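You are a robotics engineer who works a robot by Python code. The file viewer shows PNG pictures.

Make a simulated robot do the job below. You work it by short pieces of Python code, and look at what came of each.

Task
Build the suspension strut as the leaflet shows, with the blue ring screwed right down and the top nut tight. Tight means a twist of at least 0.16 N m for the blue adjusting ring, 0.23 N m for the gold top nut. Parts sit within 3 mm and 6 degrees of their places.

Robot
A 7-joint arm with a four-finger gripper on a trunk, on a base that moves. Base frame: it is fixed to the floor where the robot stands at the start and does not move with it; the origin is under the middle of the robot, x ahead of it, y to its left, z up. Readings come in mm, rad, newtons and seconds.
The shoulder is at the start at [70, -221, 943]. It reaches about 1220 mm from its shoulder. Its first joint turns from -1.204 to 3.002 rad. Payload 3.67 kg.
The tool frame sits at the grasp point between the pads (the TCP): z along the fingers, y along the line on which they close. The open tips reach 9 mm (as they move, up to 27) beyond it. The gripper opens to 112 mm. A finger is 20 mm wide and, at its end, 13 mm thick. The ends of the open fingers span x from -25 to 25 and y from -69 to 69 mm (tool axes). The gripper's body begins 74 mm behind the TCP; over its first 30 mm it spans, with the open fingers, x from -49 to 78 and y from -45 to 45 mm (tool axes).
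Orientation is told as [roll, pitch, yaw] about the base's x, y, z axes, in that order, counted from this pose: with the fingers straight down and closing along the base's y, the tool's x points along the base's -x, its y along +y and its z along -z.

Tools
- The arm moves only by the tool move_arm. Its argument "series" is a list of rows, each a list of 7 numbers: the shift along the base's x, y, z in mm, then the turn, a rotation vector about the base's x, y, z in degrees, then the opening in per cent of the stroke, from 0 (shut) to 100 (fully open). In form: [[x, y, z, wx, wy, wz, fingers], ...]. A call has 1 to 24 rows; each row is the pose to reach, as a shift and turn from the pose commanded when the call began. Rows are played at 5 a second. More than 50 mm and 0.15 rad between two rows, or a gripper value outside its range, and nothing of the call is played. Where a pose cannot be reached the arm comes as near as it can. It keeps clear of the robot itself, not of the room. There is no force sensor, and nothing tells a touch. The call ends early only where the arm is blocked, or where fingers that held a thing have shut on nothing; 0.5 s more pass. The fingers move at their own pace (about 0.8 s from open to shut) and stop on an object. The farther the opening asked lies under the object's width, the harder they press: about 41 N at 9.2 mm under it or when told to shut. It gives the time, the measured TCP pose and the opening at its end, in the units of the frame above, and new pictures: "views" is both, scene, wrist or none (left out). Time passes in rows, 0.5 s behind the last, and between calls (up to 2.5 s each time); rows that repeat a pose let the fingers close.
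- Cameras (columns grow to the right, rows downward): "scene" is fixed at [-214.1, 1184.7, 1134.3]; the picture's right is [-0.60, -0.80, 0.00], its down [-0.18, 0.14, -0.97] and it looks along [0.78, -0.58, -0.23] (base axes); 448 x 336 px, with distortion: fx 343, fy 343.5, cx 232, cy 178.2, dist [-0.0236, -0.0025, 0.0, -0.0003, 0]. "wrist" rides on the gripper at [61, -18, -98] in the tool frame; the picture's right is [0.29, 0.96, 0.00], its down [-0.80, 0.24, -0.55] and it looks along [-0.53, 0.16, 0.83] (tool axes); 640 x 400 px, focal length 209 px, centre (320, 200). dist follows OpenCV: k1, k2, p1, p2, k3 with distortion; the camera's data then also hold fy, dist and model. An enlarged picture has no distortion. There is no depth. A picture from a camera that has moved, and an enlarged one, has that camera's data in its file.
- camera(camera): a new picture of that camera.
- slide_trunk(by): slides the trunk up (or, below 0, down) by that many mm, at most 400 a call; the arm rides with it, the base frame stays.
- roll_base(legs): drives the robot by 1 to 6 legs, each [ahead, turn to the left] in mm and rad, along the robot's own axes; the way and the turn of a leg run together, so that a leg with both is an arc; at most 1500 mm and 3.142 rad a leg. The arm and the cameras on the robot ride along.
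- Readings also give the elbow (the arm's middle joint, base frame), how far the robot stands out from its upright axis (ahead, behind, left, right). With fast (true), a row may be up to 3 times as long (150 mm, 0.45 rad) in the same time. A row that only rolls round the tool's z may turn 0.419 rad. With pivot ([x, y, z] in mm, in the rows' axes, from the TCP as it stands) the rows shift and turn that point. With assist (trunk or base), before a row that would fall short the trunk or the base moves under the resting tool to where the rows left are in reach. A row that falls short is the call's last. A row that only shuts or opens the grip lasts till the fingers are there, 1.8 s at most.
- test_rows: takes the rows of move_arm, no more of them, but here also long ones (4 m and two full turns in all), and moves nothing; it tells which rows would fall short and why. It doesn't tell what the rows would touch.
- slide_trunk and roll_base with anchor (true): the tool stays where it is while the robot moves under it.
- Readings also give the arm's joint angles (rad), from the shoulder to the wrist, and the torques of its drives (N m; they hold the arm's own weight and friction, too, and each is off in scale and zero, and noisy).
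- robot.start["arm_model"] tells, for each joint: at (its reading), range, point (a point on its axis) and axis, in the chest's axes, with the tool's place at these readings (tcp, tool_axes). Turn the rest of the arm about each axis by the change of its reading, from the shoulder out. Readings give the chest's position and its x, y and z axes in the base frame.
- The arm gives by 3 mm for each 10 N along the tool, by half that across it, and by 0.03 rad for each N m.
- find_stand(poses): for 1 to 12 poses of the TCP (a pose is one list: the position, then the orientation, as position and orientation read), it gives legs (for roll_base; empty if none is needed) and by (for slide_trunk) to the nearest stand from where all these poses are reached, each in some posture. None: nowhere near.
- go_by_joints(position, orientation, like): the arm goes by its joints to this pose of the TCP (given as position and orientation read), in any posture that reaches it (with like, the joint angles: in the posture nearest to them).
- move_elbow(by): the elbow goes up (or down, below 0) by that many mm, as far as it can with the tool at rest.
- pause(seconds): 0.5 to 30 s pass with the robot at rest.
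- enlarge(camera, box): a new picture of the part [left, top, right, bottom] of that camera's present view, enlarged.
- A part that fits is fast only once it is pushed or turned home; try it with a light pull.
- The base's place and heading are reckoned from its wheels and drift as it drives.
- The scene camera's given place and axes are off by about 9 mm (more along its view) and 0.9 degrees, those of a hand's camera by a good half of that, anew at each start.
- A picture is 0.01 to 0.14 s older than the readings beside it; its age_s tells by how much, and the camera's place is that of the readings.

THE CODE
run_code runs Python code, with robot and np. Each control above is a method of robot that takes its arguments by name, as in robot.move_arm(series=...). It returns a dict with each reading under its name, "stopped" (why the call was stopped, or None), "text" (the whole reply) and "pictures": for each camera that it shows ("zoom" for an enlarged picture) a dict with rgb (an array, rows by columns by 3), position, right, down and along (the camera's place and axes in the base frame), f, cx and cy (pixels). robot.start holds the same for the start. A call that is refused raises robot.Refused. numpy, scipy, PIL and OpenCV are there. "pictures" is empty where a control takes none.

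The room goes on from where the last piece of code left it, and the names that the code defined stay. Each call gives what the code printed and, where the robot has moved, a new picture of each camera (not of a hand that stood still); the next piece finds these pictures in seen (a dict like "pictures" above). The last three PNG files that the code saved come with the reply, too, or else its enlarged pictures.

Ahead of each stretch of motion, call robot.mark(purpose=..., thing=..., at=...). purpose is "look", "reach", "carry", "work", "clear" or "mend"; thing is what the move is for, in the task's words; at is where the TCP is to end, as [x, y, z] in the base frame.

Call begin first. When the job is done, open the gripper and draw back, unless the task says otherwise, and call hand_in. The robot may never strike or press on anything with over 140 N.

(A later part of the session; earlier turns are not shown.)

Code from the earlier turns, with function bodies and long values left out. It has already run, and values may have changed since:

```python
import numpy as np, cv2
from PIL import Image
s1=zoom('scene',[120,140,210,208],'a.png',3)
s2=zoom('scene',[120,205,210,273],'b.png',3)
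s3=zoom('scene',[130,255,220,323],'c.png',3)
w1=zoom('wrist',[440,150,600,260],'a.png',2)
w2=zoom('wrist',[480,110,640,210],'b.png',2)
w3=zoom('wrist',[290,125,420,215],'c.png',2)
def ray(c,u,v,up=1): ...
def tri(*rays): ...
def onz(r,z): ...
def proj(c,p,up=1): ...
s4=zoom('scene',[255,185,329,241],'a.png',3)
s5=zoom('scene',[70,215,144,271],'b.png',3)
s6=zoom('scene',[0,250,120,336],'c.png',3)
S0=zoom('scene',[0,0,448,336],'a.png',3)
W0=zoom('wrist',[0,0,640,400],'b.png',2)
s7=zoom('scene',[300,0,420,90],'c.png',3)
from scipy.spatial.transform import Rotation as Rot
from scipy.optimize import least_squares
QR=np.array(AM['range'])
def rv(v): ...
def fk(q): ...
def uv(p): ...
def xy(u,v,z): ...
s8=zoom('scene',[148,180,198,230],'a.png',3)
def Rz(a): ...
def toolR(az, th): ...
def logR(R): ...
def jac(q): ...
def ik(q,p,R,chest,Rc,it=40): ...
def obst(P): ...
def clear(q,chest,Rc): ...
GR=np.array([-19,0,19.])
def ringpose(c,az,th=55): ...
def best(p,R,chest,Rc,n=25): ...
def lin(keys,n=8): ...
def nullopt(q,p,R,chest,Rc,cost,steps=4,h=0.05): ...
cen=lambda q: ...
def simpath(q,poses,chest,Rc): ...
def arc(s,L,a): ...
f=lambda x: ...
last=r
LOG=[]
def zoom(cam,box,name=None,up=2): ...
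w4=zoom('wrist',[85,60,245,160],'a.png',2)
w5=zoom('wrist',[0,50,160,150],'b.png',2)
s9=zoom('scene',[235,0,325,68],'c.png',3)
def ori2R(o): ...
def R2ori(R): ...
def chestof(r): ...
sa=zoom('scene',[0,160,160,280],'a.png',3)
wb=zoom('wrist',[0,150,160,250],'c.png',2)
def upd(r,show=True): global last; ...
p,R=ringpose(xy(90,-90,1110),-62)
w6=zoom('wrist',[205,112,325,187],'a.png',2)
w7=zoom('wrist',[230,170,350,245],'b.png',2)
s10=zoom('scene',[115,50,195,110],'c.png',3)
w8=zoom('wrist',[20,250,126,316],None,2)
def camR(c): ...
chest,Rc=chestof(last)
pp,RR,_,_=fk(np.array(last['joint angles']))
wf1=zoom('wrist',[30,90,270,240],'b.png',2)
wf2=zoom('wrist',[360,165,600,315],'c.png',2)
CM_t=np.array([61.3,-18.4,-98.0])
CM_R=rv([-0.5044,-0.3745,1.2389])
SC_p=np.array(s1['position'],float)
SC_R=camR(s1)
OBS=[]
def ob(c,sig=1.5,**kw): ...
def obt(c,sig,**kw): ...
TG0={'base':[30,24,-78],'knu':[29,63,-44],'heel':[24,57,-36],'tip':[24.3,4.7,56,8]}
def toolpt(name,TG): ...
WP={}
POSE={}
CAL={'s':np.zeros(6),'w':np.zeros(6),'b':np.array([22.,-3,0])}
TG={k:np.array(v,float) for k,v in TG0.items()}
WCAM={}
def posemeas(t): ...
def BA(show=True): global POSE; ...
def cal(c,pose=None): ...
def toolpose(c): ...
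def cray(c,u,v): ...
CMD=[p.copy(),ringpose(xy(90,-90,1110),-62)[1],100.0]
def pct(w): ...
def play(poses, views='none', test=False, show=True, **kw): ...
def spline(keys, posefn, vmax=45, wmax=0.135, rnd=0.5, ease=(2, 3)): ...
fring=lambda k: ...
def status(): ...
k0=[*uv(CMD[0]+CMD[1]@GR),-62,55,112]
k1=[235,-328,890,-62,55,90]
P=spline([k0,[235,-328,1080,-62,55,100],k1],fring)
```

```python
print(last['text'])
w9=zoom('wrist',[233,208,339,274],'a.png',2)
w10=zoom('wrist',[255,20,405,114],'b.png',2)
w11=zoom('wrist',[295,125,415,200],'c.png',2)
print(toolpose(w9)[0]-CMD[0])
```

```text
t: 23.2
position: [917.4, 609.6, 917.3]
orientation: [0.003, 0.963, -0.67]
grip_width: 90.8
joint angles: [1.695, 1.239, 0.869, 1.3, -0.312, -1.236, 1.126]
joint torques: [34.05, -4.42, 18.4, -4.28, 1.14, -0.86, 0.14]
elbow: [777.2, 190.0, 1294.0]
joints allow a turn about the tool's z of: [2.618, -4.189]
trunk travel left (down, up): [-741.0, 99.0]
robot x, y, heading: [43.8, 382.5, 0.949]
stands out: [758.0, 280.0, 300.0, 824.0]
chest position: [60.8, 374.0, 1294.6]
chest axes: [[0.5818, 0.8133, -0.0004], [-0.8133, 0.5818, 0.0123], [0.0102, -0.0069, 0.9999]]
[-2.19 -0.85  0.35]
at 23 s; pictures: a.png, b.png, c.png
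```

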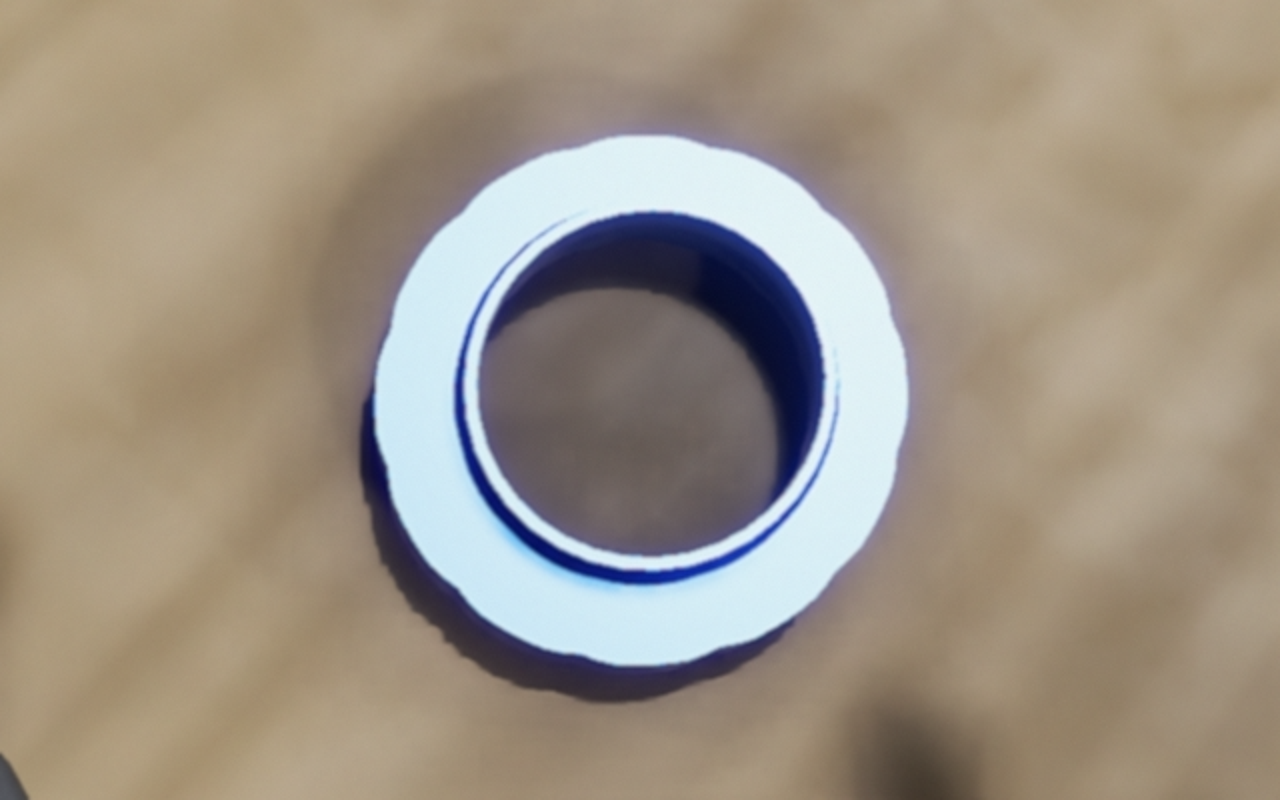

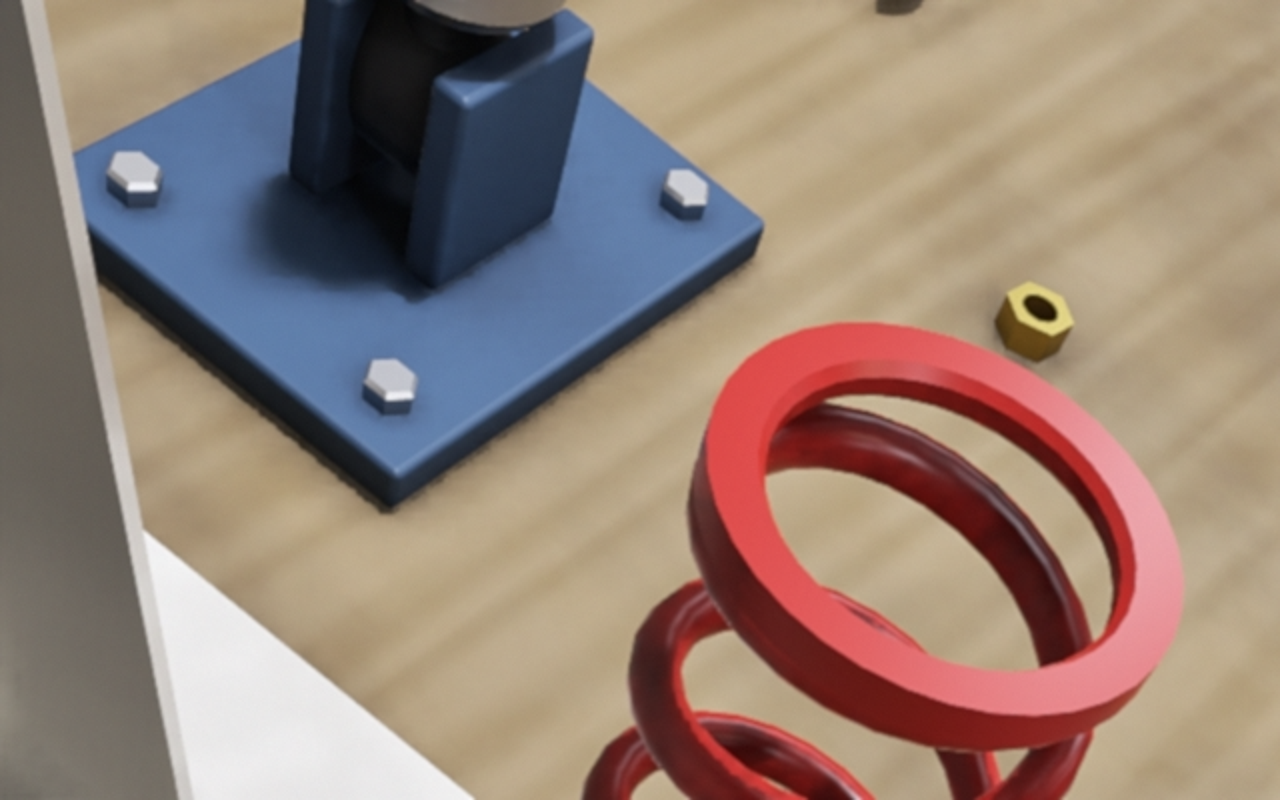

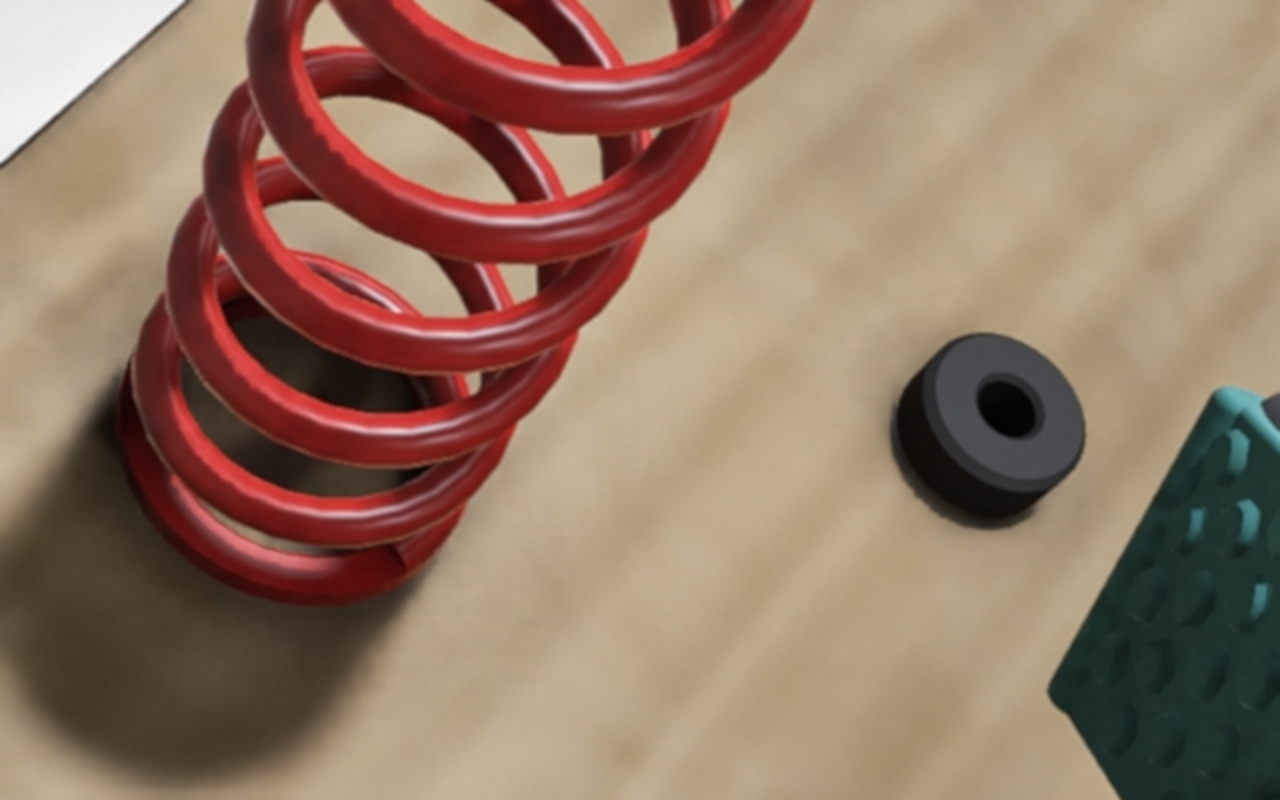

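```python
ob(w10,boltFR=(133,170),boltBR=(390,378),boltBL=(686,186),nut=(1040,308));ob(w11,bushB=(1010,406))
BA()
def fitcirc(groups,x0,fix={}):
    # groups: (cam, [(u,v)..], zname, rname); horizontal circles on one upright axis
    keys=[k for k in x0 if k not in fix]
    rays=[[cray(c,*p) if 'cam' in c and not c.get('done') else ray(c,*p,c['up']) for p in pts] for c,pts,_,_ in groups]
    def res(x):
        d=dict(zip(keys,x));d.update(fix);out=[]
        for rs,(c,pts,zn,rn) in zip(rays,groups):
            for r_ in rs:
                P=onz(r_,d[zn]);e=P[:2]-[d['x'],d['y']];n=e/np.linalg.norm(e)
                w=abs(r_[1][2])/np.hypot(r_[1][2],n@r_[1][:2])
                out.append((np.linalg.norm(e)-d[rn])*w)
        return out
    s=least_squares(res,[x0[k] for k in keys]);d={k:round(float(v),2) for k,v in zip(keys,s.x)};d['rms']=round(float(np.sqrt(np.mean(s.fun**2))),2);return d
print('ring',fitcirc([(w9,[(650,211),(824,383),(650,555),(479,383)],'zt','ri'),(w9,[(648,135),(909,390),(640,666),(374,405)],'zf','rf'),
 (w9,[(650,570),(464,383),(836,383)],'zt','ro'),
 (s8,[(660,456),(735,445),(800,452),(831,472)],'zt','ro'),(s8,[(700,501),(780,494)],'zt','ri'),(s8,[(670,559),(750,556),(820,545),(850,481)],'zf','rf'),(s8,[(680,629),(750,627),(820,615)],'zb','rf')],dict(x=915,y=615,zt=742,zf=734,zb=720,ri=19,ro=21,rf=30)))
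print('spring',fitcirc([(w10,[(860,322),(706,450),(1183,585),(1010,716),(1060,395),(800,624)],'zt','ro'),(w10,[(880,360),(765,478),(1137,570),(1000,671)],'zt','ri'),
 (s1,[(415,512),(470,483),(560,475),(490,530),(590,526)],'zt','ro'),(w11,[(320,605),(190,555),(116,420),(420,570)],'zb','ro'),(s2,[(560,287),(500,281)],'zb','ro')],dict(x=835,y=725,zt=885,zb=720,ri=21,ro=28)))
print('bushB',fitcirc([(w11,[(985,333),(1085,430),(1025,490),(923,390)],'zt','r'),(w11,[(995,520),(898,420),(925,485)],'zb','r'),(s5,[(930,208),(1000,199),(880,200)],'zb','r'),(s5,[(863,140),(1031,120),(930,160)],'zt','r')],dict(x=875,y=833,zt=731,zb=720,r=15)))
print('collar',fitcirc([(s2,[(555,400),(680,443),(832,385),(600,433),(780,427)],'zt','r'),(s2,[(680,497),(600,486),(780,481)],'zb','r'),(s2,[(680,372),(580,340),(801,322),(620,366),(760,358)],'zh','rh')],dict(x=570,y=821,zt=790,zb=780,zh=800,r=23,rh=19),fix=dict(x=WP['rodtop'][0],y=WP['rodtop'][1])))
for z in (835,850): print('rear edge',uv(onz(cray(dict(seen['wrist'],cam='wrist',t=last['t'],up=1),548,120),z)),uv(onz(cray(sa,1330,55),z)))
```

```text
{'s': array([ 14.55,   6.79,  -0.71,   8.04,  -0.94, -10.76]), 'w': array([-5.61,  1.26,  3.23, -5.95,  5.53,  6.31]), 'b': array([ 11.93,  -1.43, -10.8 ])} sd [1.13 1.22 1.21 0.82 1.01 1.06 0.23 0.14 0.77 0.82 0.95 0.87 1.12 1.24
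 1.48]
{'base': array([ 26.36,  28.11, -78.65]), 'knu': array([ 26.56,  69.06, -40.88]), 'heel': array([ 25.01,  57.24, -37.13]), 'tip': array([24.91,  5.14, 56.51,  7.86])}
bodytop [569.12 820.9  910.56] [0.63 0.57 0.66] [ -1.2    0.19 910.56]
boltBL [582.39 888.66 735.28] [0.66 0.61 0.72] [ 37.78  57.18 735.28]
boltBR [626.64 781.4  735.31] [0.67 0.61 0.73] [ 36.   -58.84 735.31]
boltFL [512.58 859.56 735.29] [0.64 0.62 0.73] [-37.84  58.06 735.29]
boltFR [556.36 752.55 735.3 ] [0.64 0.59 0.73] [-39.96 -57.54 735.3 ]
bushA [545.08 418.25 732.71] [0.75 0.82 0.76] [-182.55 -360.12  732.71]
bushB [872.81 832.27 732.68] [0.8  0.69 0.74] [ 282.22 -109.49  732.68]
mount [428.37 799.62 728.71] [0.61 0.61 0.79] [-138.89   36.32  728.71]
nut [632.3  976.16 728.82] [0.72 0.67 0.75] [118.23 117.8  728.82]
rodtop [ 569.43  820.8  1021.06] [0.61 0.54 0.63] [  -0.96   -0.03 1021.06]
seat [376.93 951.24 738.61] [0.62 0.68 0.8 ] [-126.16  195.92  738.61]
shoulder [569.5  820.8  961.25] [0.62 0.55 0.63] [ -0.89  -0.05 961.25]
studL [413.34 834.18 748.75] [0.62 0.63 0.78] [-139.02   74.    748.75]
studR [443.66 764.55 748.93] [0.61 0.6  0.76] [-138.72   -1.94  748.93]
yellow [611.4  297.54 754.99] [0.96 1.06 0.91] [-169.38 -497.21  754.99]
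rms 0.4740391061620253 [('scene', 0.0, '#knu_p', array([-0.01,  2.55]))]
pose corr [0.96 0.58 0.39 0.22 0.39 0.71]
ring {'x': 912.59, 'y': 611.34, 'zt': 741.78, 'zf': 734.54, 'zb': 721.07, 'ri': 18.34, 'ro': 19.89, 'rf': 29.08, 'rms': 0.28}
spring {'x': 828.23, 'y': 720.76, 'zt': 886.62, 'zb': 721.29, 'ri': 22.41, 'ro': 28.45, 'rms': 0.18}
bushB {'x': 872.91, 'y': 832.08, 'zt': 731.21, 'zb': 721.62, 'r': 14.85, 'rms': 0.29}
collar {'zt': 792.98, 'zb': 783.0, 'zh': 804.18, 'r': 24.25, 'rh': 19.3, 'rms': 0.29}
rear edge [439.33  82.57 835.  ] [ 451.39 -493.52  835.  ]
rear edge [423.01  44.29 850.  ] [ 400.55 -436.35  850.  ]
at 23 s; pictures: none, as the robot has not moved
```

```python
O=np.array([569.4,820.8,0.])
ZT=721.2
def tipz(w): return -28.75+np.sqrt(55.7**2-(w/2-15.05)**2)
def predict(P,q=None,pr=True,every=1):
    chest,Rc=chestof(last);qa=qb=np.array(last['joint angles'] if q is None else q)
    for i,(p,R,g) in enumerate(P):
        qa,ea=ik(qa,p,R,chest,Rc);qb,eb=nullopt(qb,p,R,chest,Rc,cen,2)
        if pr and (i%every==0 or i==len(P)-1): print(i,qa,round(ea,3),clear(qa,chest,Rc).round()[:3],'|',qb,clear(qb,chest,Rc).round()[:3])
    return qa,qb
print(predict(P,LOG[1]['joint angles'],False))
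RING=np.array([912.6,611.3,731.5])
k0=[*uv(CMD[0]+CMD[1]@GR),-62,55,90]
P=spline([k0,[*uv(RING),-62,55,80]],fring)
qa,qb=predict(P)
chest,Rc=chestof(last);print([uv(chest+Rc@x) for x in fk(qa)[2]])
```

```text
(array([ 1.7 ,  1.24,  0.86,  1.3 , -0.31, -1.23,  1.13]), array([ 1.79,  1.2 ,  0.72,  1.3 , -0.24, -1.22,  1.08]))
0 [ 1.66  1.22  0.87  1.28 -0.29 -1.22  1.1 ] 0.0 [103. 460. 182.] | [ 1.71  1.21  0.79  1.28 -0.26 -1.22  1.07] [106. 460. 182.]
1 [ 1.59  1.19  0.87  1.24 -0.25 -1.21  1.04] 0.0 [ 82. 460. 174.] | [ 1.68  1.16  0.73  1.24 -0.17 -1.2   0.99] [ 89. 460. 174.]
2 [ 1.52  1.15  0.88  1.19 -0.21 -1.2   0.98] 0.0 [ 63. 460. 170.] | [ 1.63  1.11  0.67  1.19 -0.08 -1.19  0.9 ] [ 73. 460. 170.]
3 [ 1.45  1.12  0.89  1.14 -0.17 -1.2   0.92] 0.0 [ 42. 459. 169.] | [ 1.58  1.05  0.62  1.14  0.02 -1.19  0.82] [ 56. 459. 169.]
4 [ 1.4   1.09  0.9   1.09 -0.14 -1.2   0.89] 0.0 [ 29. 459. 169.] | [ 1.52  1.03  0.64  1.09  0.05 -1.19  0.79] [ 42. 459. 169.]
5 [ 1.37  1.08  0.9   1.07 -0.12 -1.2   0.87] 0.0 [ 23. 459. 169.] | [ 1.51  1.    0.61  1.07  0.09 -1.2   0.76] [ 38. 459. 169.]
[array([-513.76, -289.62, 1293.  ]), array([-469.68, -362.65, 1291.95]), array([-336.54, -442.46, 1275.71]), array([ -15.87, -606.15, 1210.91]), array([ 106.83, -588.27, 1113.2 ]), array([ 319.75, -492.5 ,  885.04]), array([ 298.59, -452.73,  853.48])]
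at 23 s; pictures: none, as the robot has not moved
```

```python
def raise_elbow(q,by,chest,Rc):
    p,R,pts,_=fk(q);p=chest+Rc@p;R=Rc@R;z0=(Rc@pts[3])[2]
    for i in range(200):
        n=np.linalg.svd(jac(q)[3])[2][-1]
        c=[ik(q+s*0.02*n,p,R,chest,Rc)[0] for s in (-1,1)]
        zz=[(Rc@fk(a)[2][3])[2]*np.sign(by) for a in c];q=c[int(np.argmax(zz))]
        if max(zz)-z0*np.sign(by)>=abs(by):break
    return q
def simq(q,P,chest,Rc):
    E=[];M=[];C=[]
    for p,R,g in P:
        q,e=ik(q,p,R,chest,Rc);E.append(e);M.append(np.minimum(q-QR[:,0],QR[:,1]-q));C.append(clear(q,chest,Rc))
    M=np.array(M).min(0)
    return q,f'e{max(E):.3f} j{M.argmin()+1}:{M.min():.2f} c{np.array(C).min(0).round()[:3]} q{q}'
ru=uv(RING)
for by in (1,60,100,140):
    q=raise_elbow(np.array(last['joint angles']),by,chest,Rc);print(by,q)
    for nm,keys in [('down',[k0,[*ru,-62,55,80]]),('carry',[[*ru,-62,55,50],[ru[0],ru[1]+10,1080,-50,55,50],[0,0,1060,190,55,50]]),('lower',[[0,0,1060,190,55,50],[0,0,800,190,55,50]]),('sweep',[[0,0,800,190,55,50],[0,0,800,80,55,50]]),('sweep',[[0,0,800,80,55,50],[0,0,800,0,55,50]]),('back',[[0,0,800,0,55,50],[0,0,800,200,55,50]])]:
        q,s=simq(q,spline(keys,fring,rnd=0.15),chest,Rc);print('   ',nm,s)
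```

```text
1 [ 1.7   1.24  0.85  1.3  -0.3  -1.23  1.12]
    down e0.000 j6:0.78 c[ 24. 459. 169.] q[ 1.38  1.07  0.89  1.07 -0.12 -1.2   0.87]
    carry e0.000 j6:0.00 c[ 36.  90. 166.] q[ 2.2   0.46  0.68  2.37 -2.38 -1.42 -0.72]
    lower e0.000 j5:0.15 c[130.  57. 289.] q[ 1.72  0.32  0.54  2.12 -2.72 -1.49 -0.48]
    sweep e0.000 j6:0.00 c[ 82. -25. 204.] q[ 1.4   0.36  1.13  1.39 -1.44 -2.    0.24]
    sweep e0.000 j6:0.00 c[ -8. -17.  69.] q[ 1.25  0.68  1.39  1.37 -0.85 -1.55  1.08]
    back e0.000 j5:0.00 c[ -7. -26.  75.] q[ 1.78  0.29  0.42  2.15 -2.86 -1.39 -0.46]
60 [ 1.96  1.1   0.38  1.3  -0.01 -1.21  0.93]
    down e0.000 j6:0.80 c[ 42. 459. 169.] q[ 1.54  0.98  0.52  1.07  0.16 -1.2   0.72]
    carry e0.000 j6:0.08 c[ 56.  90. 166.] q[ 2.27  0.37  0.59  2.37 -2.36 -1.33 -0.63]
    lower e0.000 j4:0.15 c[130.  57. 289.] q[ 1.77  0.24  0.46  2.12 -2.68 -1.44 -0.39]
    sweep e0.000 j6:0.10 c[107. -10. 229.] q[ 1.48  0.31  1.    1.39 -1.34 -1.91  0.22]
    sweep e0.000 j6:0.10 c[ 2. -6. 80.] q[ 1.36  0.66  1.21  1.37 -0.74 -1.48  1.01]
    back e0.000 j5:0.01 c[  6. -11.  86.] q[ 1.79  0.26  0.4   2.15 -2.85 -1.38 -0.43]
100 [ 2.03  0.95  0.12  1.3   0.25 -1.23  0.76]
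    down e0.000 j6:0.78 c[ 53. 459. 169.] q[ 1.61  0.89  0.3   1.07  0.37 -1.23  0.61]
    carry e0.000 j4:0.14 c[ 68.  90. 166.] q[ 2.38  0.18  0.45  2.37 -2.34 -1.17 -0.46]
    lower e0.000 j4:0.15 c[130.  57. 289.] q[ 1.84  0.08  0.34  2.12 -2.62 -1.36 -0.22]
    sweep e0.000 j6:0.25 c[136.  14. 266.] q[ 1.6   0.22  0.78  1.39 -1.18 -1.76  0.17]
    sweep e0.000 j6:0.24 c[19. 14. 97.] q[ 1.52  0.59  0.93  1.37 -0.54 -1.39  0.89]
    back e0.000 j5:0.06 c[ 23.  13. 105.] q[ 1.85  0.09  0.28  2.15 -2.81 -1.32 -0.24]
140 [ 1.99  0.66 -0.28  1.3   0.73 -1.37  0.47]
    down e0.000 j6:0.64 c[ 65. 410. 169.] q[ 1.63  0.67 -0.11  1.07  0.79 -1.36  0.41]
    carry e0.000 j2:0.00 c[ 80.  90. 166.] q[ 2.54 -0.3   0.2   2.37 -2.44 -0.79  0.01]
    lower e0.000 j2:0.07 c[130.  57. 289.] q[ 1.93 -0.33  0.08  2.12 -2.53 -1.11  0.18]
    sweep e0.000 j2:0.05 c[136.  57. 285.] q[ 1.77 -0.06  0.33  1.39 -0.78 -1.46 -0.03]
    sweep e0.000 j2:0.36 c[ 54.  50. 123.] q[ 1.74  0.34  0.4   1.37 -0.06 -1.29  0.55]
    back e0.000 j2:0.00 c[ 61.  49. 134.] q[ 1.92 -0.38 -0.01  2.15 -2.75 -1.13  0.26]
at 23 s; pictures: none, as the robot has not moved
```

```python
robot.mark(purpose='reach',thing='blue adjusting ring',at=ringpose(RING,-62)[0].tolist())
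upd(robot.move_elbow(by=125));status()
chest,Rc=chestof(last)
P=spline([k0,[ru[0],ru[1],ru[2]+22,-62,55,76]],fring)
print(simq(np.array(last['joint angles']),P,chest,Rc)[1])
play(P);status()
w12=zoom('wrist',[200,150,400,275],'a.png',2)
```

```text
t 25.6 stopped None pos [919.3, 609.9, 915.1] ori [0.005, 0.96, -0.671] grip 90.8
 q [1.998, 0.798, -0.105, 1.265, 0.524, -1.316, 0.583] tau [43.55, -14.41, 6.64, -11.43, 0.61, -1.4, 0.14] elbow [   5.46 -492.2  1410.2 ] chest [48.6, 383.1, 1294.2]
 err [-0.22 -0.09 -1.36] [ 0.13 -0.1   0.02] clear [140.82 460.32 188.21 202.4  221.63]
e0.000 j6:0.69 c[ 72. 440. 169.] q[ 1.66  0.78  0.05  1.07  0.6  -1.31  0.5 ]
t 27.0 stopped None pos [916.4, 609.1, 779.1] ori [0.005, 0.962, -0.669] grip 76.2
 q [1.662, 0.785, 0.061, 1.072, 0.588, -1.312, 0.504] tau [44.42, -2.28, 4.08, -10.81, 0.69, -1.5, 0.05] elbow [  29.44 -472.91 1293.4 ] chest [47.3, 383.7, 1293.5]
{"joints allow a turn about the tool's z of": [2.618, -3.84]}
 err [ 0.16  0.72 -0.86] [ 0.2  -0.01  0.13] clear [ 70.92 439.16 166.22 115.52  85.32]
at 27 s; pictures: scene, wrist, a.png
```

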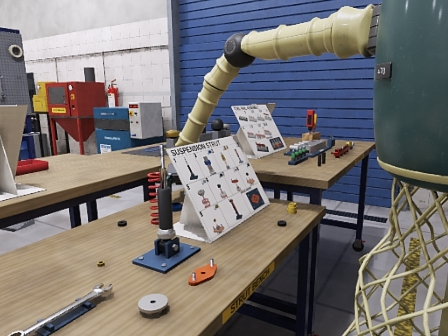

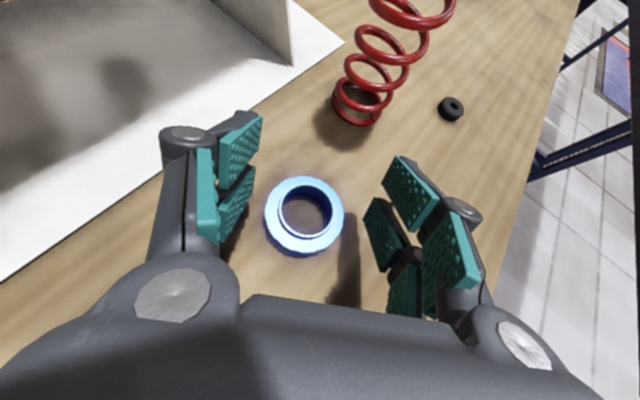

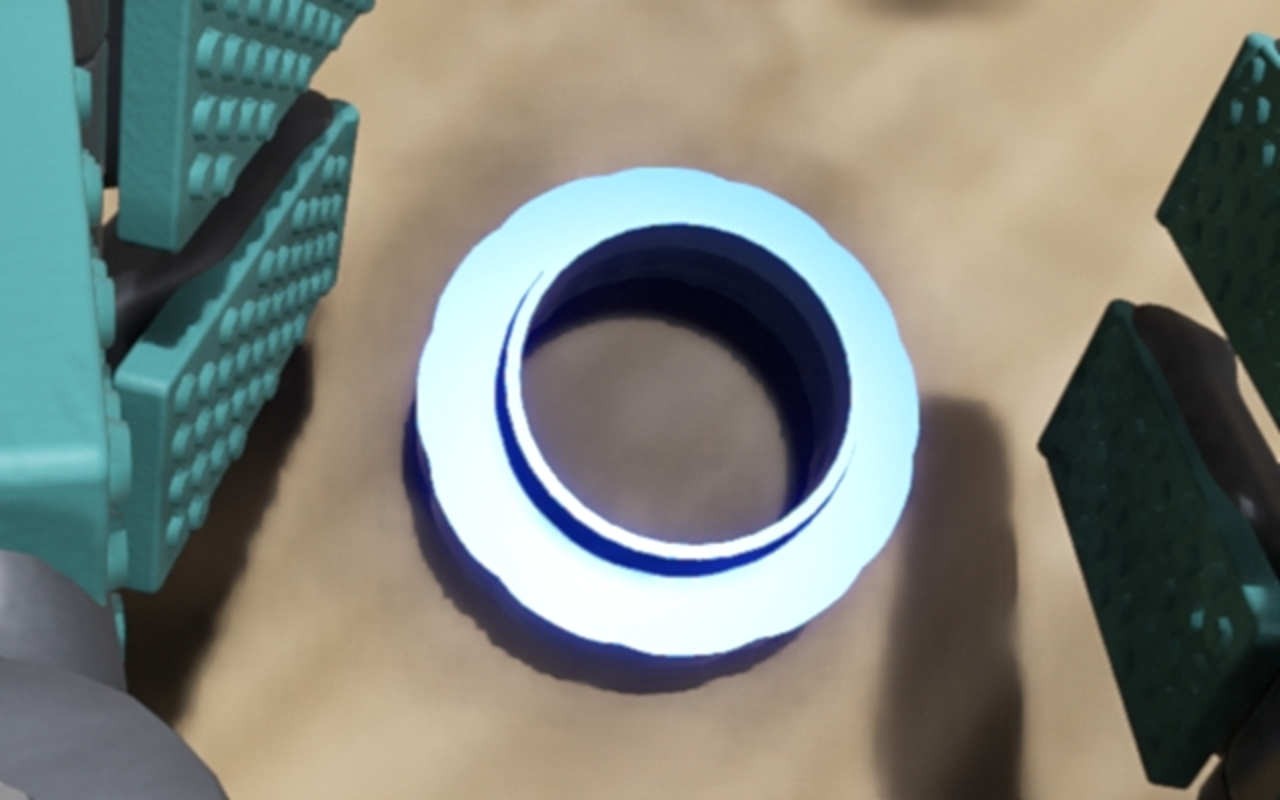

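```python
g12=[(w12,[(680,223),(850,385),(690,545),(521,370),(800,268),(574,496)],'zt','ri'),(w12,[(660,166),(919,415),(675,656),(417,398)],'zf','rf')]
g9=[(w9,[(650,211),(824,383),(650,555),(479,383)],'zt','ri'),(w9,[(648,135),(909,390),(640,666),(374,405)],'zf','rf')]
print(fitcirc(g12+g9,dict(x=915,y=615,zt=742,zf=734,ri=19,rf=30)))
print(fitcirc(g12,dict(x=915,y=615,zt=742,zf=734,ri=19,rf=30),fix=dict(ri=18.4,rf=29)))
print(toolpose(w12)[0]-CMD[0],toolpose(w12)[0]+toolpose(w12)[1]@GR)
c=cal(w12);tp,tR=toolpose(w12)
for sy in(-1,1): print(proj(c,tp+tR@[-25,sy*38.4,tipz(76.2)-1],2))
```

```text
{'x': 912.64, 'y': 611.74, 'zt': 739.96, 'zf': 732.59, 'ri': 18.68, 'rf': 29.46, 'rms': 0.21}
{'x': 913.39, 'y': 610.93, 'zt': 742.62, 'zf': 735.32, 'rms': 0.15}
[-0.38  0.59 -0.28] [912.25 611.97 753.22]
[333.55 280.27]
[1035.4  444.5]
at 27 s; pictures: none, as the robot has not moved
```

```python
def rel(dp,w=None,R=None): return (CMD[0]+np.array(dp,float),CMD[1] if R is None else R,CMD[2] if w is None else pct(w))
play([rel([.5,-.5,-11],70),rel([.9,-.9,-19],66),rel([.9,-.9,-21.6],63),rel([.9,-.9,-21.6],48),rel([.9,-.9,-21.6],48)]);status()
w13=zoom('wrist',[200,130,420,267],'a.png',2)
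```

```text
t 28.5 stopped None pos [917.0, 607.8, 758.8] ori [-0.001, 0.962, -0.672] grip 56.3
 q [1.6, 0.778, 0.087, 1.021, 0.602, -1.328, 0.497] tau [43.48, -1.41, 3.66, -10.86, 0.5, -1.04, 0.0] elbow [  29.84 -464.16 1267.3 ] chest [47.2, 383.7, 1293.5]
{"joints allow a turn about the tool's z of": [2.618, -3.84]}
 err [-0.14  0.32  0.44] [0.05 0.11 0.24] clear [ 56.24 427.74 168.98 105.49  64.01]
at 29 s; pictures: scene, wrist, a.png
```

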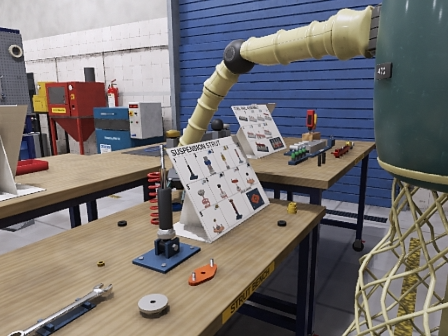

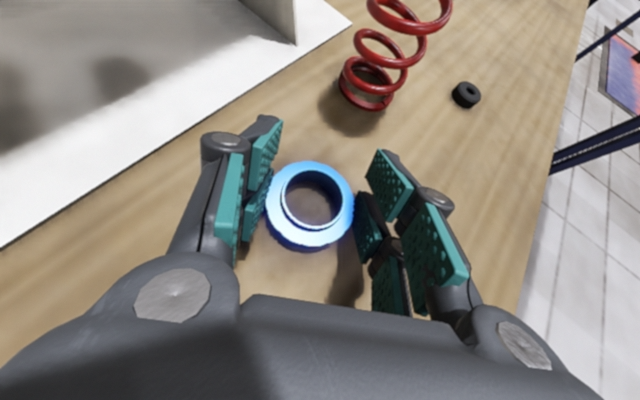

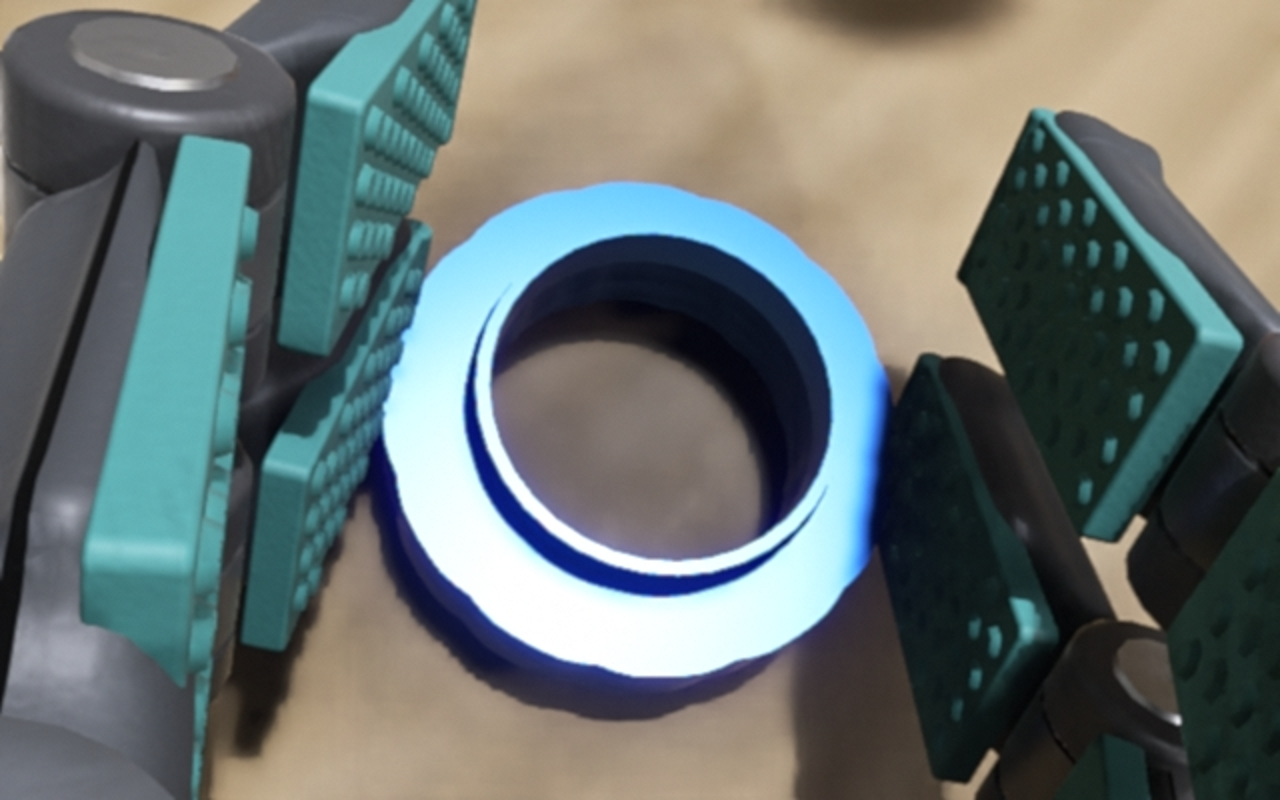

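```python
chest,Rc=chestof(last)
k0=[*uv(CMD[0]+CMD[1]@GR),-62,55,48]
for dz in (0,90):
  for azs in (170,185,200):
    ch=chest+[0,0,dz];q=np.array(last['joint angles']);ka=np.array(k0)+[0,0,dz,0,0,0];print(dz,azs)
    for nm,keys in [('carry',[ka,[ka[0],ka[1],1090,-55,55,48],[40,-40,1080,azs-50,55,48],[0,0,1050,azs,55,48]]),('lower',[[0,0,1050,azs,55,50],[0,0,808,azs,55,50]]),('sweep',[[0,0,808,azs,55,50],[0,0,808,80,55,50]]),('sweep',[[0,0,808,80,55,50],[0,0,808,0,55,50]]),('back',[[0,0,808,0,55,50],[0,0,808,azs,55,50]])]:
        q,s=simq(q,spline(keys,fring,rnd=0.3),ch,Rc);print('   ',nm,s)
```

```text
0 170
    carry e0.000 j6:0.21 c[ 72. 109. 170.] q[ 2.44 -0.12  0.35  2.27 -1.95 -1.01 -0.26]
    lower e0.000 j2:0.19 c[160.  57. 310.] q[ 1.93 -0.21  0.22  2.04 -2.16 -1.14  0.03]
    sweep e0.000 j2:0.20 c[164.  57. 285.] q[ 1.76  0.03  0.43  1.41 -0.88 -1.51  0.02]
    sweep e0.000 j6:0.44 c[ 52.  50. 124.] q[ 1.72  0.42  0.5   1.37 -0.17 -1.31  0.61]
    back e0.000 j2:0.16 c[ 59.  50. 134.] q[ 1.94 -0.24  0.2   2.04 -2.15 -1.11  0.05]
0 185
    carry e0.000 j4:0.16 c[ 72. 106. 170.] q[ 2.45 -0.05  0.31  2.36 -2.3  -1.   -0.23]
    lower e0.000 j4:0.17 c[140.  57. 295.] q[ 1.91 -0.12  0.21  2.12 -2.48 -1.22 -0.  ]
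    sweep e0.000 j2:0.28 c[145.  50. 285.] q[ 1.73  0.09  0.51  1.41 -0.96 -1.57  0.06]
    sweep e0.000 j6:0.40 c[ 47.  44. 120.] q[ 1.68  0.47  0.6   1.37 -0.26 -1.32  0.68]
    back e0.000 j2:0.26 c[ 52.  44. 130.] q[ 1.92 -0.14  0.2   2.12 -2.48 -1.2   0.02]
0 200
    carry e0.000 j4:0.10 c[ 72. 105. 170.] q[ 2.45  0.05  0.26  2.41 -2.65 -0.99 -0.25]
    lower e0.000 j5:0.05 c[119.  57. 276.] q[ 1.9   0.01  0.2   2.17 -2.81 -1.27 -0.11]
    sweep e0.000 j5:0.12 c[124.  36. 281.] q[ 1.68  0.17  0.64  1.41 -1.07 -1.66  0.11]
    sweep e0.000 j6:0.33 c[ 37.  34. 113.] q[ 1.62  0.54  0.75  1.37 -0.4  -1.36  0.78]
    back e0.000 j5:0.05 c[ 41.  33. 122.] q[ 1.9  -0.01  0.19  2.17 -2.81 -1.27 -0.1 ]
90 170
    carry e0.000 j2:0.07 c[129. 109. 175.] q[ 2.3  -0.33  0.21  2.21 -2.03 -0.9  -0.01]
    lower e0.000 j2:0.03 c[160.  57. 310.] q[ 1.77 -0.37  0.07  1.9  -2.14 -1.03  0.16]
    sweep e0.000 j2:0.04 c[164.  57. 285.] q[ 1.62 -0.05  0.33  1.27 -0.84 -1.44 -0.03]
    sweep e0.000 j2:0.37 c[ 59.  56. 127.] q[ 1.57  0.36  0.48  1.23 -0.13 -1.3   0.53]
    back e0.000 j2:0.00 c[ 67.  56. 138.] q[ 1.77 -0.4   0.04  1.9  -2.13 -1.    0.18]
90 185
    carry e0.000 j2:0.10 c[129. 106. 175.] q[ 2.29 -0.28  0.17  2.3  -2.41 -0.96  0.07]
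    lower e0.000 j2:0.10 c[140.  57. 295.] q[ 1.75 -0.3   0.05  1.98 -2.47 -1.14  0.18]
    sweep e0.000 j2:0.10 c[145.  57. 285.] q[ 1.61 -0.01  0.4   1.27 -0.9  -1.48 -0.  ]
    sweep e0.000 j2:0.41 c[ 55.  53. 126.] q[ 1.55  0.39  0.55  1.23 -0.21 -1.3   0.58]
    back e0.000 j2:0.06 c[ 64.  53. 136.] q[ 1.75 -0.35  0.02  1.98 -2.46 -1.11  0.22]
90 200
    carry e0.000 j5:0.10 c[129. 105. 175.] q[ 2.27 -0.19  0.12  2.35 -2.77 -1.04  0.07]
    lower e0.000 j5:0.07 c[119.  57. 276.] q[ 1.74 -0.21  0.03  2.03 -2.79 -1.23  0.12]
    sweep e0.000 j5:0.14 c[124.  56. 281.] q[ 1.58  0.05  0.49  1.27 -0.99 -1.53  0.04]
    sweep e0.000 j6:0.43 c[ 50.  49. 122.] q[ 1.51  0.44  0.65  1.23 -0.31 -1.32  0.64]
    back e0.000 j5:0.08 c[ 57.  48. 133.] q[ 1.74 -0.24  0.01  2.03 -2.79 -1.22  0.16]
at 29 s; pictures: none, as the robot has not moved
```

```python
P=spline([k0,[k0[0],k0[1],1090,-55,55,48],[40,-40,1080,130,55,48],[0,0,1046,180,55,48]],fring,rnd=0.3,wmax=0.145);print(len(P))
print(min(obst(np.array([p+R@GR]))[0][:3].min() for p,R,g in P[:-6]))
robot.mark(purpose='carry',thing='blue adjusting ring',at=ringpose(xy(0,0,812),180)[0].tolist())
play(P);status()
w14=zoom('wrist',[200,130,420,267],'a.png',2)
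s11=zoom('scene',[130,105,220,173],'b.png',3)
```

```text
37
58.285619463619
{"joints allow a turn about the tool's z of": [1.92, -2.967]}
t 37.3 stopped None pos [565.1, 818.7, 1072.3] ori [-0.004, 0.958, -2.738] grip 55.8
 q [2.445, -0.086, 0.323, 2.327, -2.175, -0.991, -0.225] tau [38.23, 6.11, 2.75, -6.14, -0.34, -1.76, 0.03] elbow [-201.87 -111.77 1668.3 ] chest [47.0, 382.9, 1293.0]
{"joints allow a turn about the tool's z of": [4.189, -0.524]}
 err [-0.01 -0.25 -0.16] [0.08 0.15 0.01] clear [252.75 114.27 379.24 509.55 378.56]
at 37 s; pictures: scene, wrist, a.png, b.png
```

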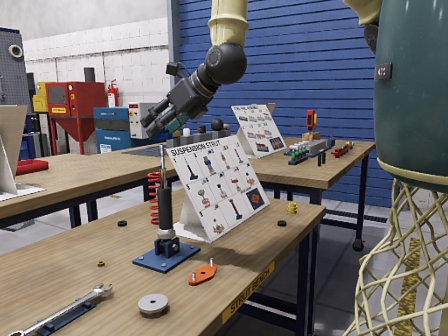

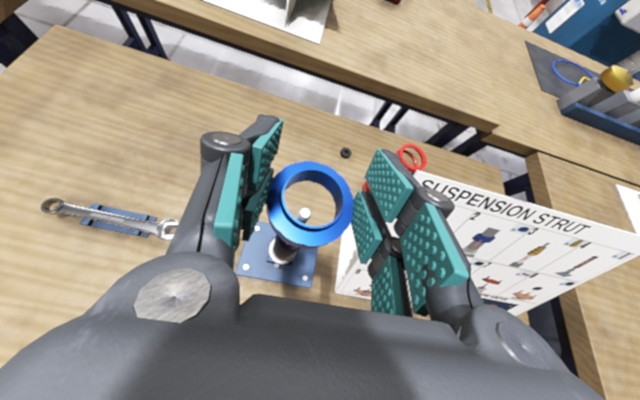

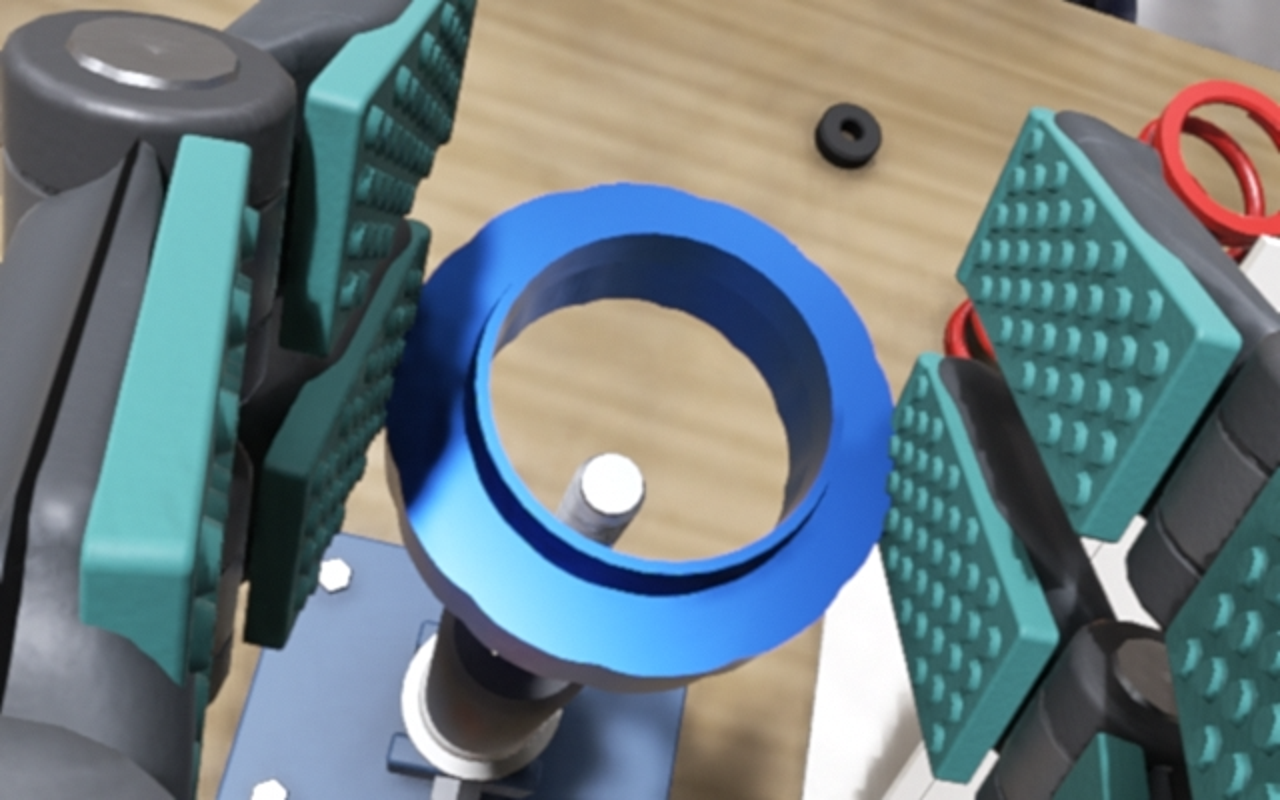

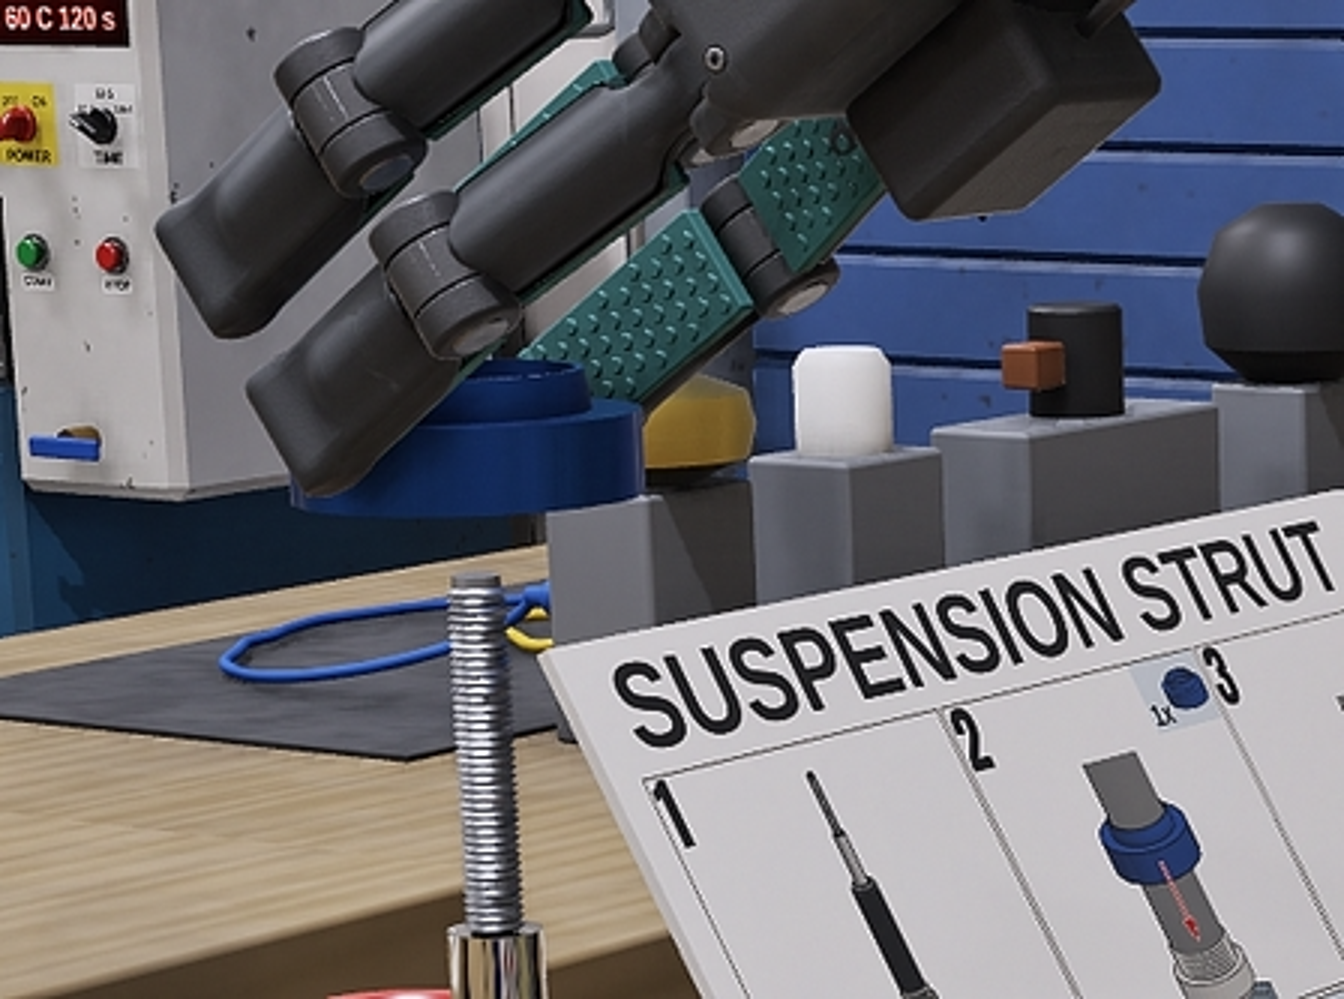

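```python
ob(w14,rodtop=(611,483),boltBL=(334,575),bushB=(852,130))
BA()
g14=[(w14,[(655,233),(832,410),(675,561),(490,385),(777,280),(545,514)],'zt','ri'),(w14,[(635,182),(660,677),(893,440),(388,410)],'zf','rf'),(w14,[(630,297),(790,470),(740,343)],'zb','rb'),(s11,[(460,517),(380,515),(540,511)],'zb','rf'),(s11,[(640,408)],'zf','rf'),(s11,[(583,367)],'zt','ro')]
print(fitcirc(g14,dict(x=569,y=821,zt=1056,zf=1049,zb=1036,ri=19,rf=30,rb=19,ro=20)))
print(fitcirc(g14[:3],dict(x=569,y=821,zt=1056,zf=1049,zb=1036,ri=19,rf=30,rb=19),fix=dict(zt=1056.7,zf=1049.3,zb=1035.7)))
tp,tR=toolpose(w14);print(tp+tR@GR,tp-CMD[0])
def lateral(c,u,v,ax=None):
    # signed distance of a pixel's ray from the strut's axis (+ = right), and its height there
    o,d=cray(c,u,v);ax=WP['rodtop'] if ax is None else ax
    h=d[:2]/np.linalg.norm(d[:2]);s=(ax[:2]-o[:2])@h/np.linalg.norm(d[:2]);P=o+s*d
    return np.array([(P[:2]-ax[:2])@[h[1],-h[0]],P[2]])
print(lateral(s11,289,490),lateral(s11,643,470),lateral(s11,447,600),lateral(s11,505,600))
print('body',lateral(s8,354,300),lateral(s8,642,300),'rod',lateral(s8,424,80),lateral(s8,551,80))
```

```text
{'s': array([ 14.51,   6.47,  -0.6 ,   8.37,  -0.64, -10.52]), 'w': array([-5.65,  1.22,  3.59, -6.15,  5.7 ,  6.05]), 'b': array([ 11.89,  -1.28, -10.89])} sd [1.06 1.15 1.02 0.73 0.88 1.04 0.21 0.13 0.56 0.75 0.75 0.81 1.04 1.15
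 1.46]
{'base': array([ 26.32,  28.12, -78.3 ]), 'knu': array([ 26.54,  69.04, -40.55]), 'heel': array([ 25.  ,  57.22, -36.82]), 'tip': array([24.9 ,  5.14, 56.48,  8.14])}
bodytop [568.9  820.93 910.38] [0.45 0.44 0.57] [ -0.4    0.32 910.38]
boltBL [582.09 888.75 735.15] [0.47 0.46 0.65] [ 38.53  57.39 735.15]
boltBR [626.38 781.5  735.17] [0.5  0.47 0.66] [ 36.79 -58.63 735.17]
boltFL [512.35 859.62 735.16] [0.5  0.49 0.66] [-37.04  58.22 735.16]
boltFR [556.12 752.65 735.17] [0.48 0.46 0.65] [-39.15 -57.34 735.17]
bushA [544.9  418.46 732.47] [0.64 0.69 0.68] [-181.64 -359.83  732.47]
bushB [872.42 832.51 732.44] [0.6  0.54 0.67] [ 282.94 -109.1   732.44]
mount [428.18 799.67 728.58] [0.49 0.49 0.71] [-138.06   36.46  728.58]
nut [631.99 976.23 728.71] [0.54 0.53 0.69] [118.97 117.99 728.71]
rodtop [ 569.23  820.76 1020.86] [0.4 0.4 0.5] [  -0.17    0.03 1020.86]
seat [376.74 951.23 738.53] [0.51 0.56 0.72] [-125.36  196.    738.53]
shoulder [569.29 820.81 961.05] [0.43 0.42 0.53] [ -0.1    0.06 961.05]
studL [413.15 834.21 748.63] [0.51 0.51 0.7 ] [-138.2    74.12  748.63]
studR [443.47 764.62 748.79] [0.49 0.48 0.69] [-137.88   -1.79  748.79]
yellow [611.25 297.79 754.66] [0.85 0.95 0.82] [-168.44 -496.91  754.66]
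rms 0.4713890640516556 [('scene', 0.0, '#knu_p', array([-0.05,  2.55]))]
pose corr [1.01 0.56 0.43 0.25 0.43 0.63]
{'x': 569.19, 'y': 820.77, 'zt': 1055.84, 'zf': 1048.8, 'zb': 1034.8, 'ri': 18.56, 'rf': 28.62, 'rb': 20.58, 'ro': 19.71, 'rms': 0.21}
{'x': 568.86, 'y': 820.73, 'ri': 18.43, 'rf': 28.5, 'rb': 20.43, 'rms': 0.24}
[ 569.07  820.57 1046.31] [-0.27 -0.25  0.32]
[ -29.4  1036.62] [  28.39 1038.16] [  -4.89 1017.36] [   4.61 1017.02]
body [-17.84 893.09] [ 17.91 890.73] rod [ -7.65 921.07] [  7.99 920.14]
at 37 s; pictures: none, as the robot has not moved
```

```python
zs=[1030,995,960,935,922,912,902,885,860,838,824,817]
d0=np.array([0.1,-0.25,0])
play([rel(d0+[0,0,z-1046]) for z in zs]);status()
w15=zoom('wrist',[200,130,420,267],'a.png',2)
s12=zoom('scene',[130,200,204,256],'b.png',3)
```

```text
t 40.0 stopped None pos [565.7, 819.3, 843.9] ori [-0.004, 0.958, -2.739] grip 55.8
 q [1.939, -0.155, 0.218, 2.11, -2.367, -1.183, 0.016] tau [46.81, 4.04, 1.62, -0.46, 0.13, -1.94, 0.11] elbow [-101.98  -21.41 1442.9 ] chest [45.6, 383.6, 1293.4]
{"joints allow a turn about the tool's z of": [3.84, -0.698]}
 err [0.49 0.6  0.44] [ 0.08  0.15 -0.05] clear [151.56  58.5  302.46 510.84 148.67]
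at 40 s; pictures: scene, wrist, a.png, b.png
```

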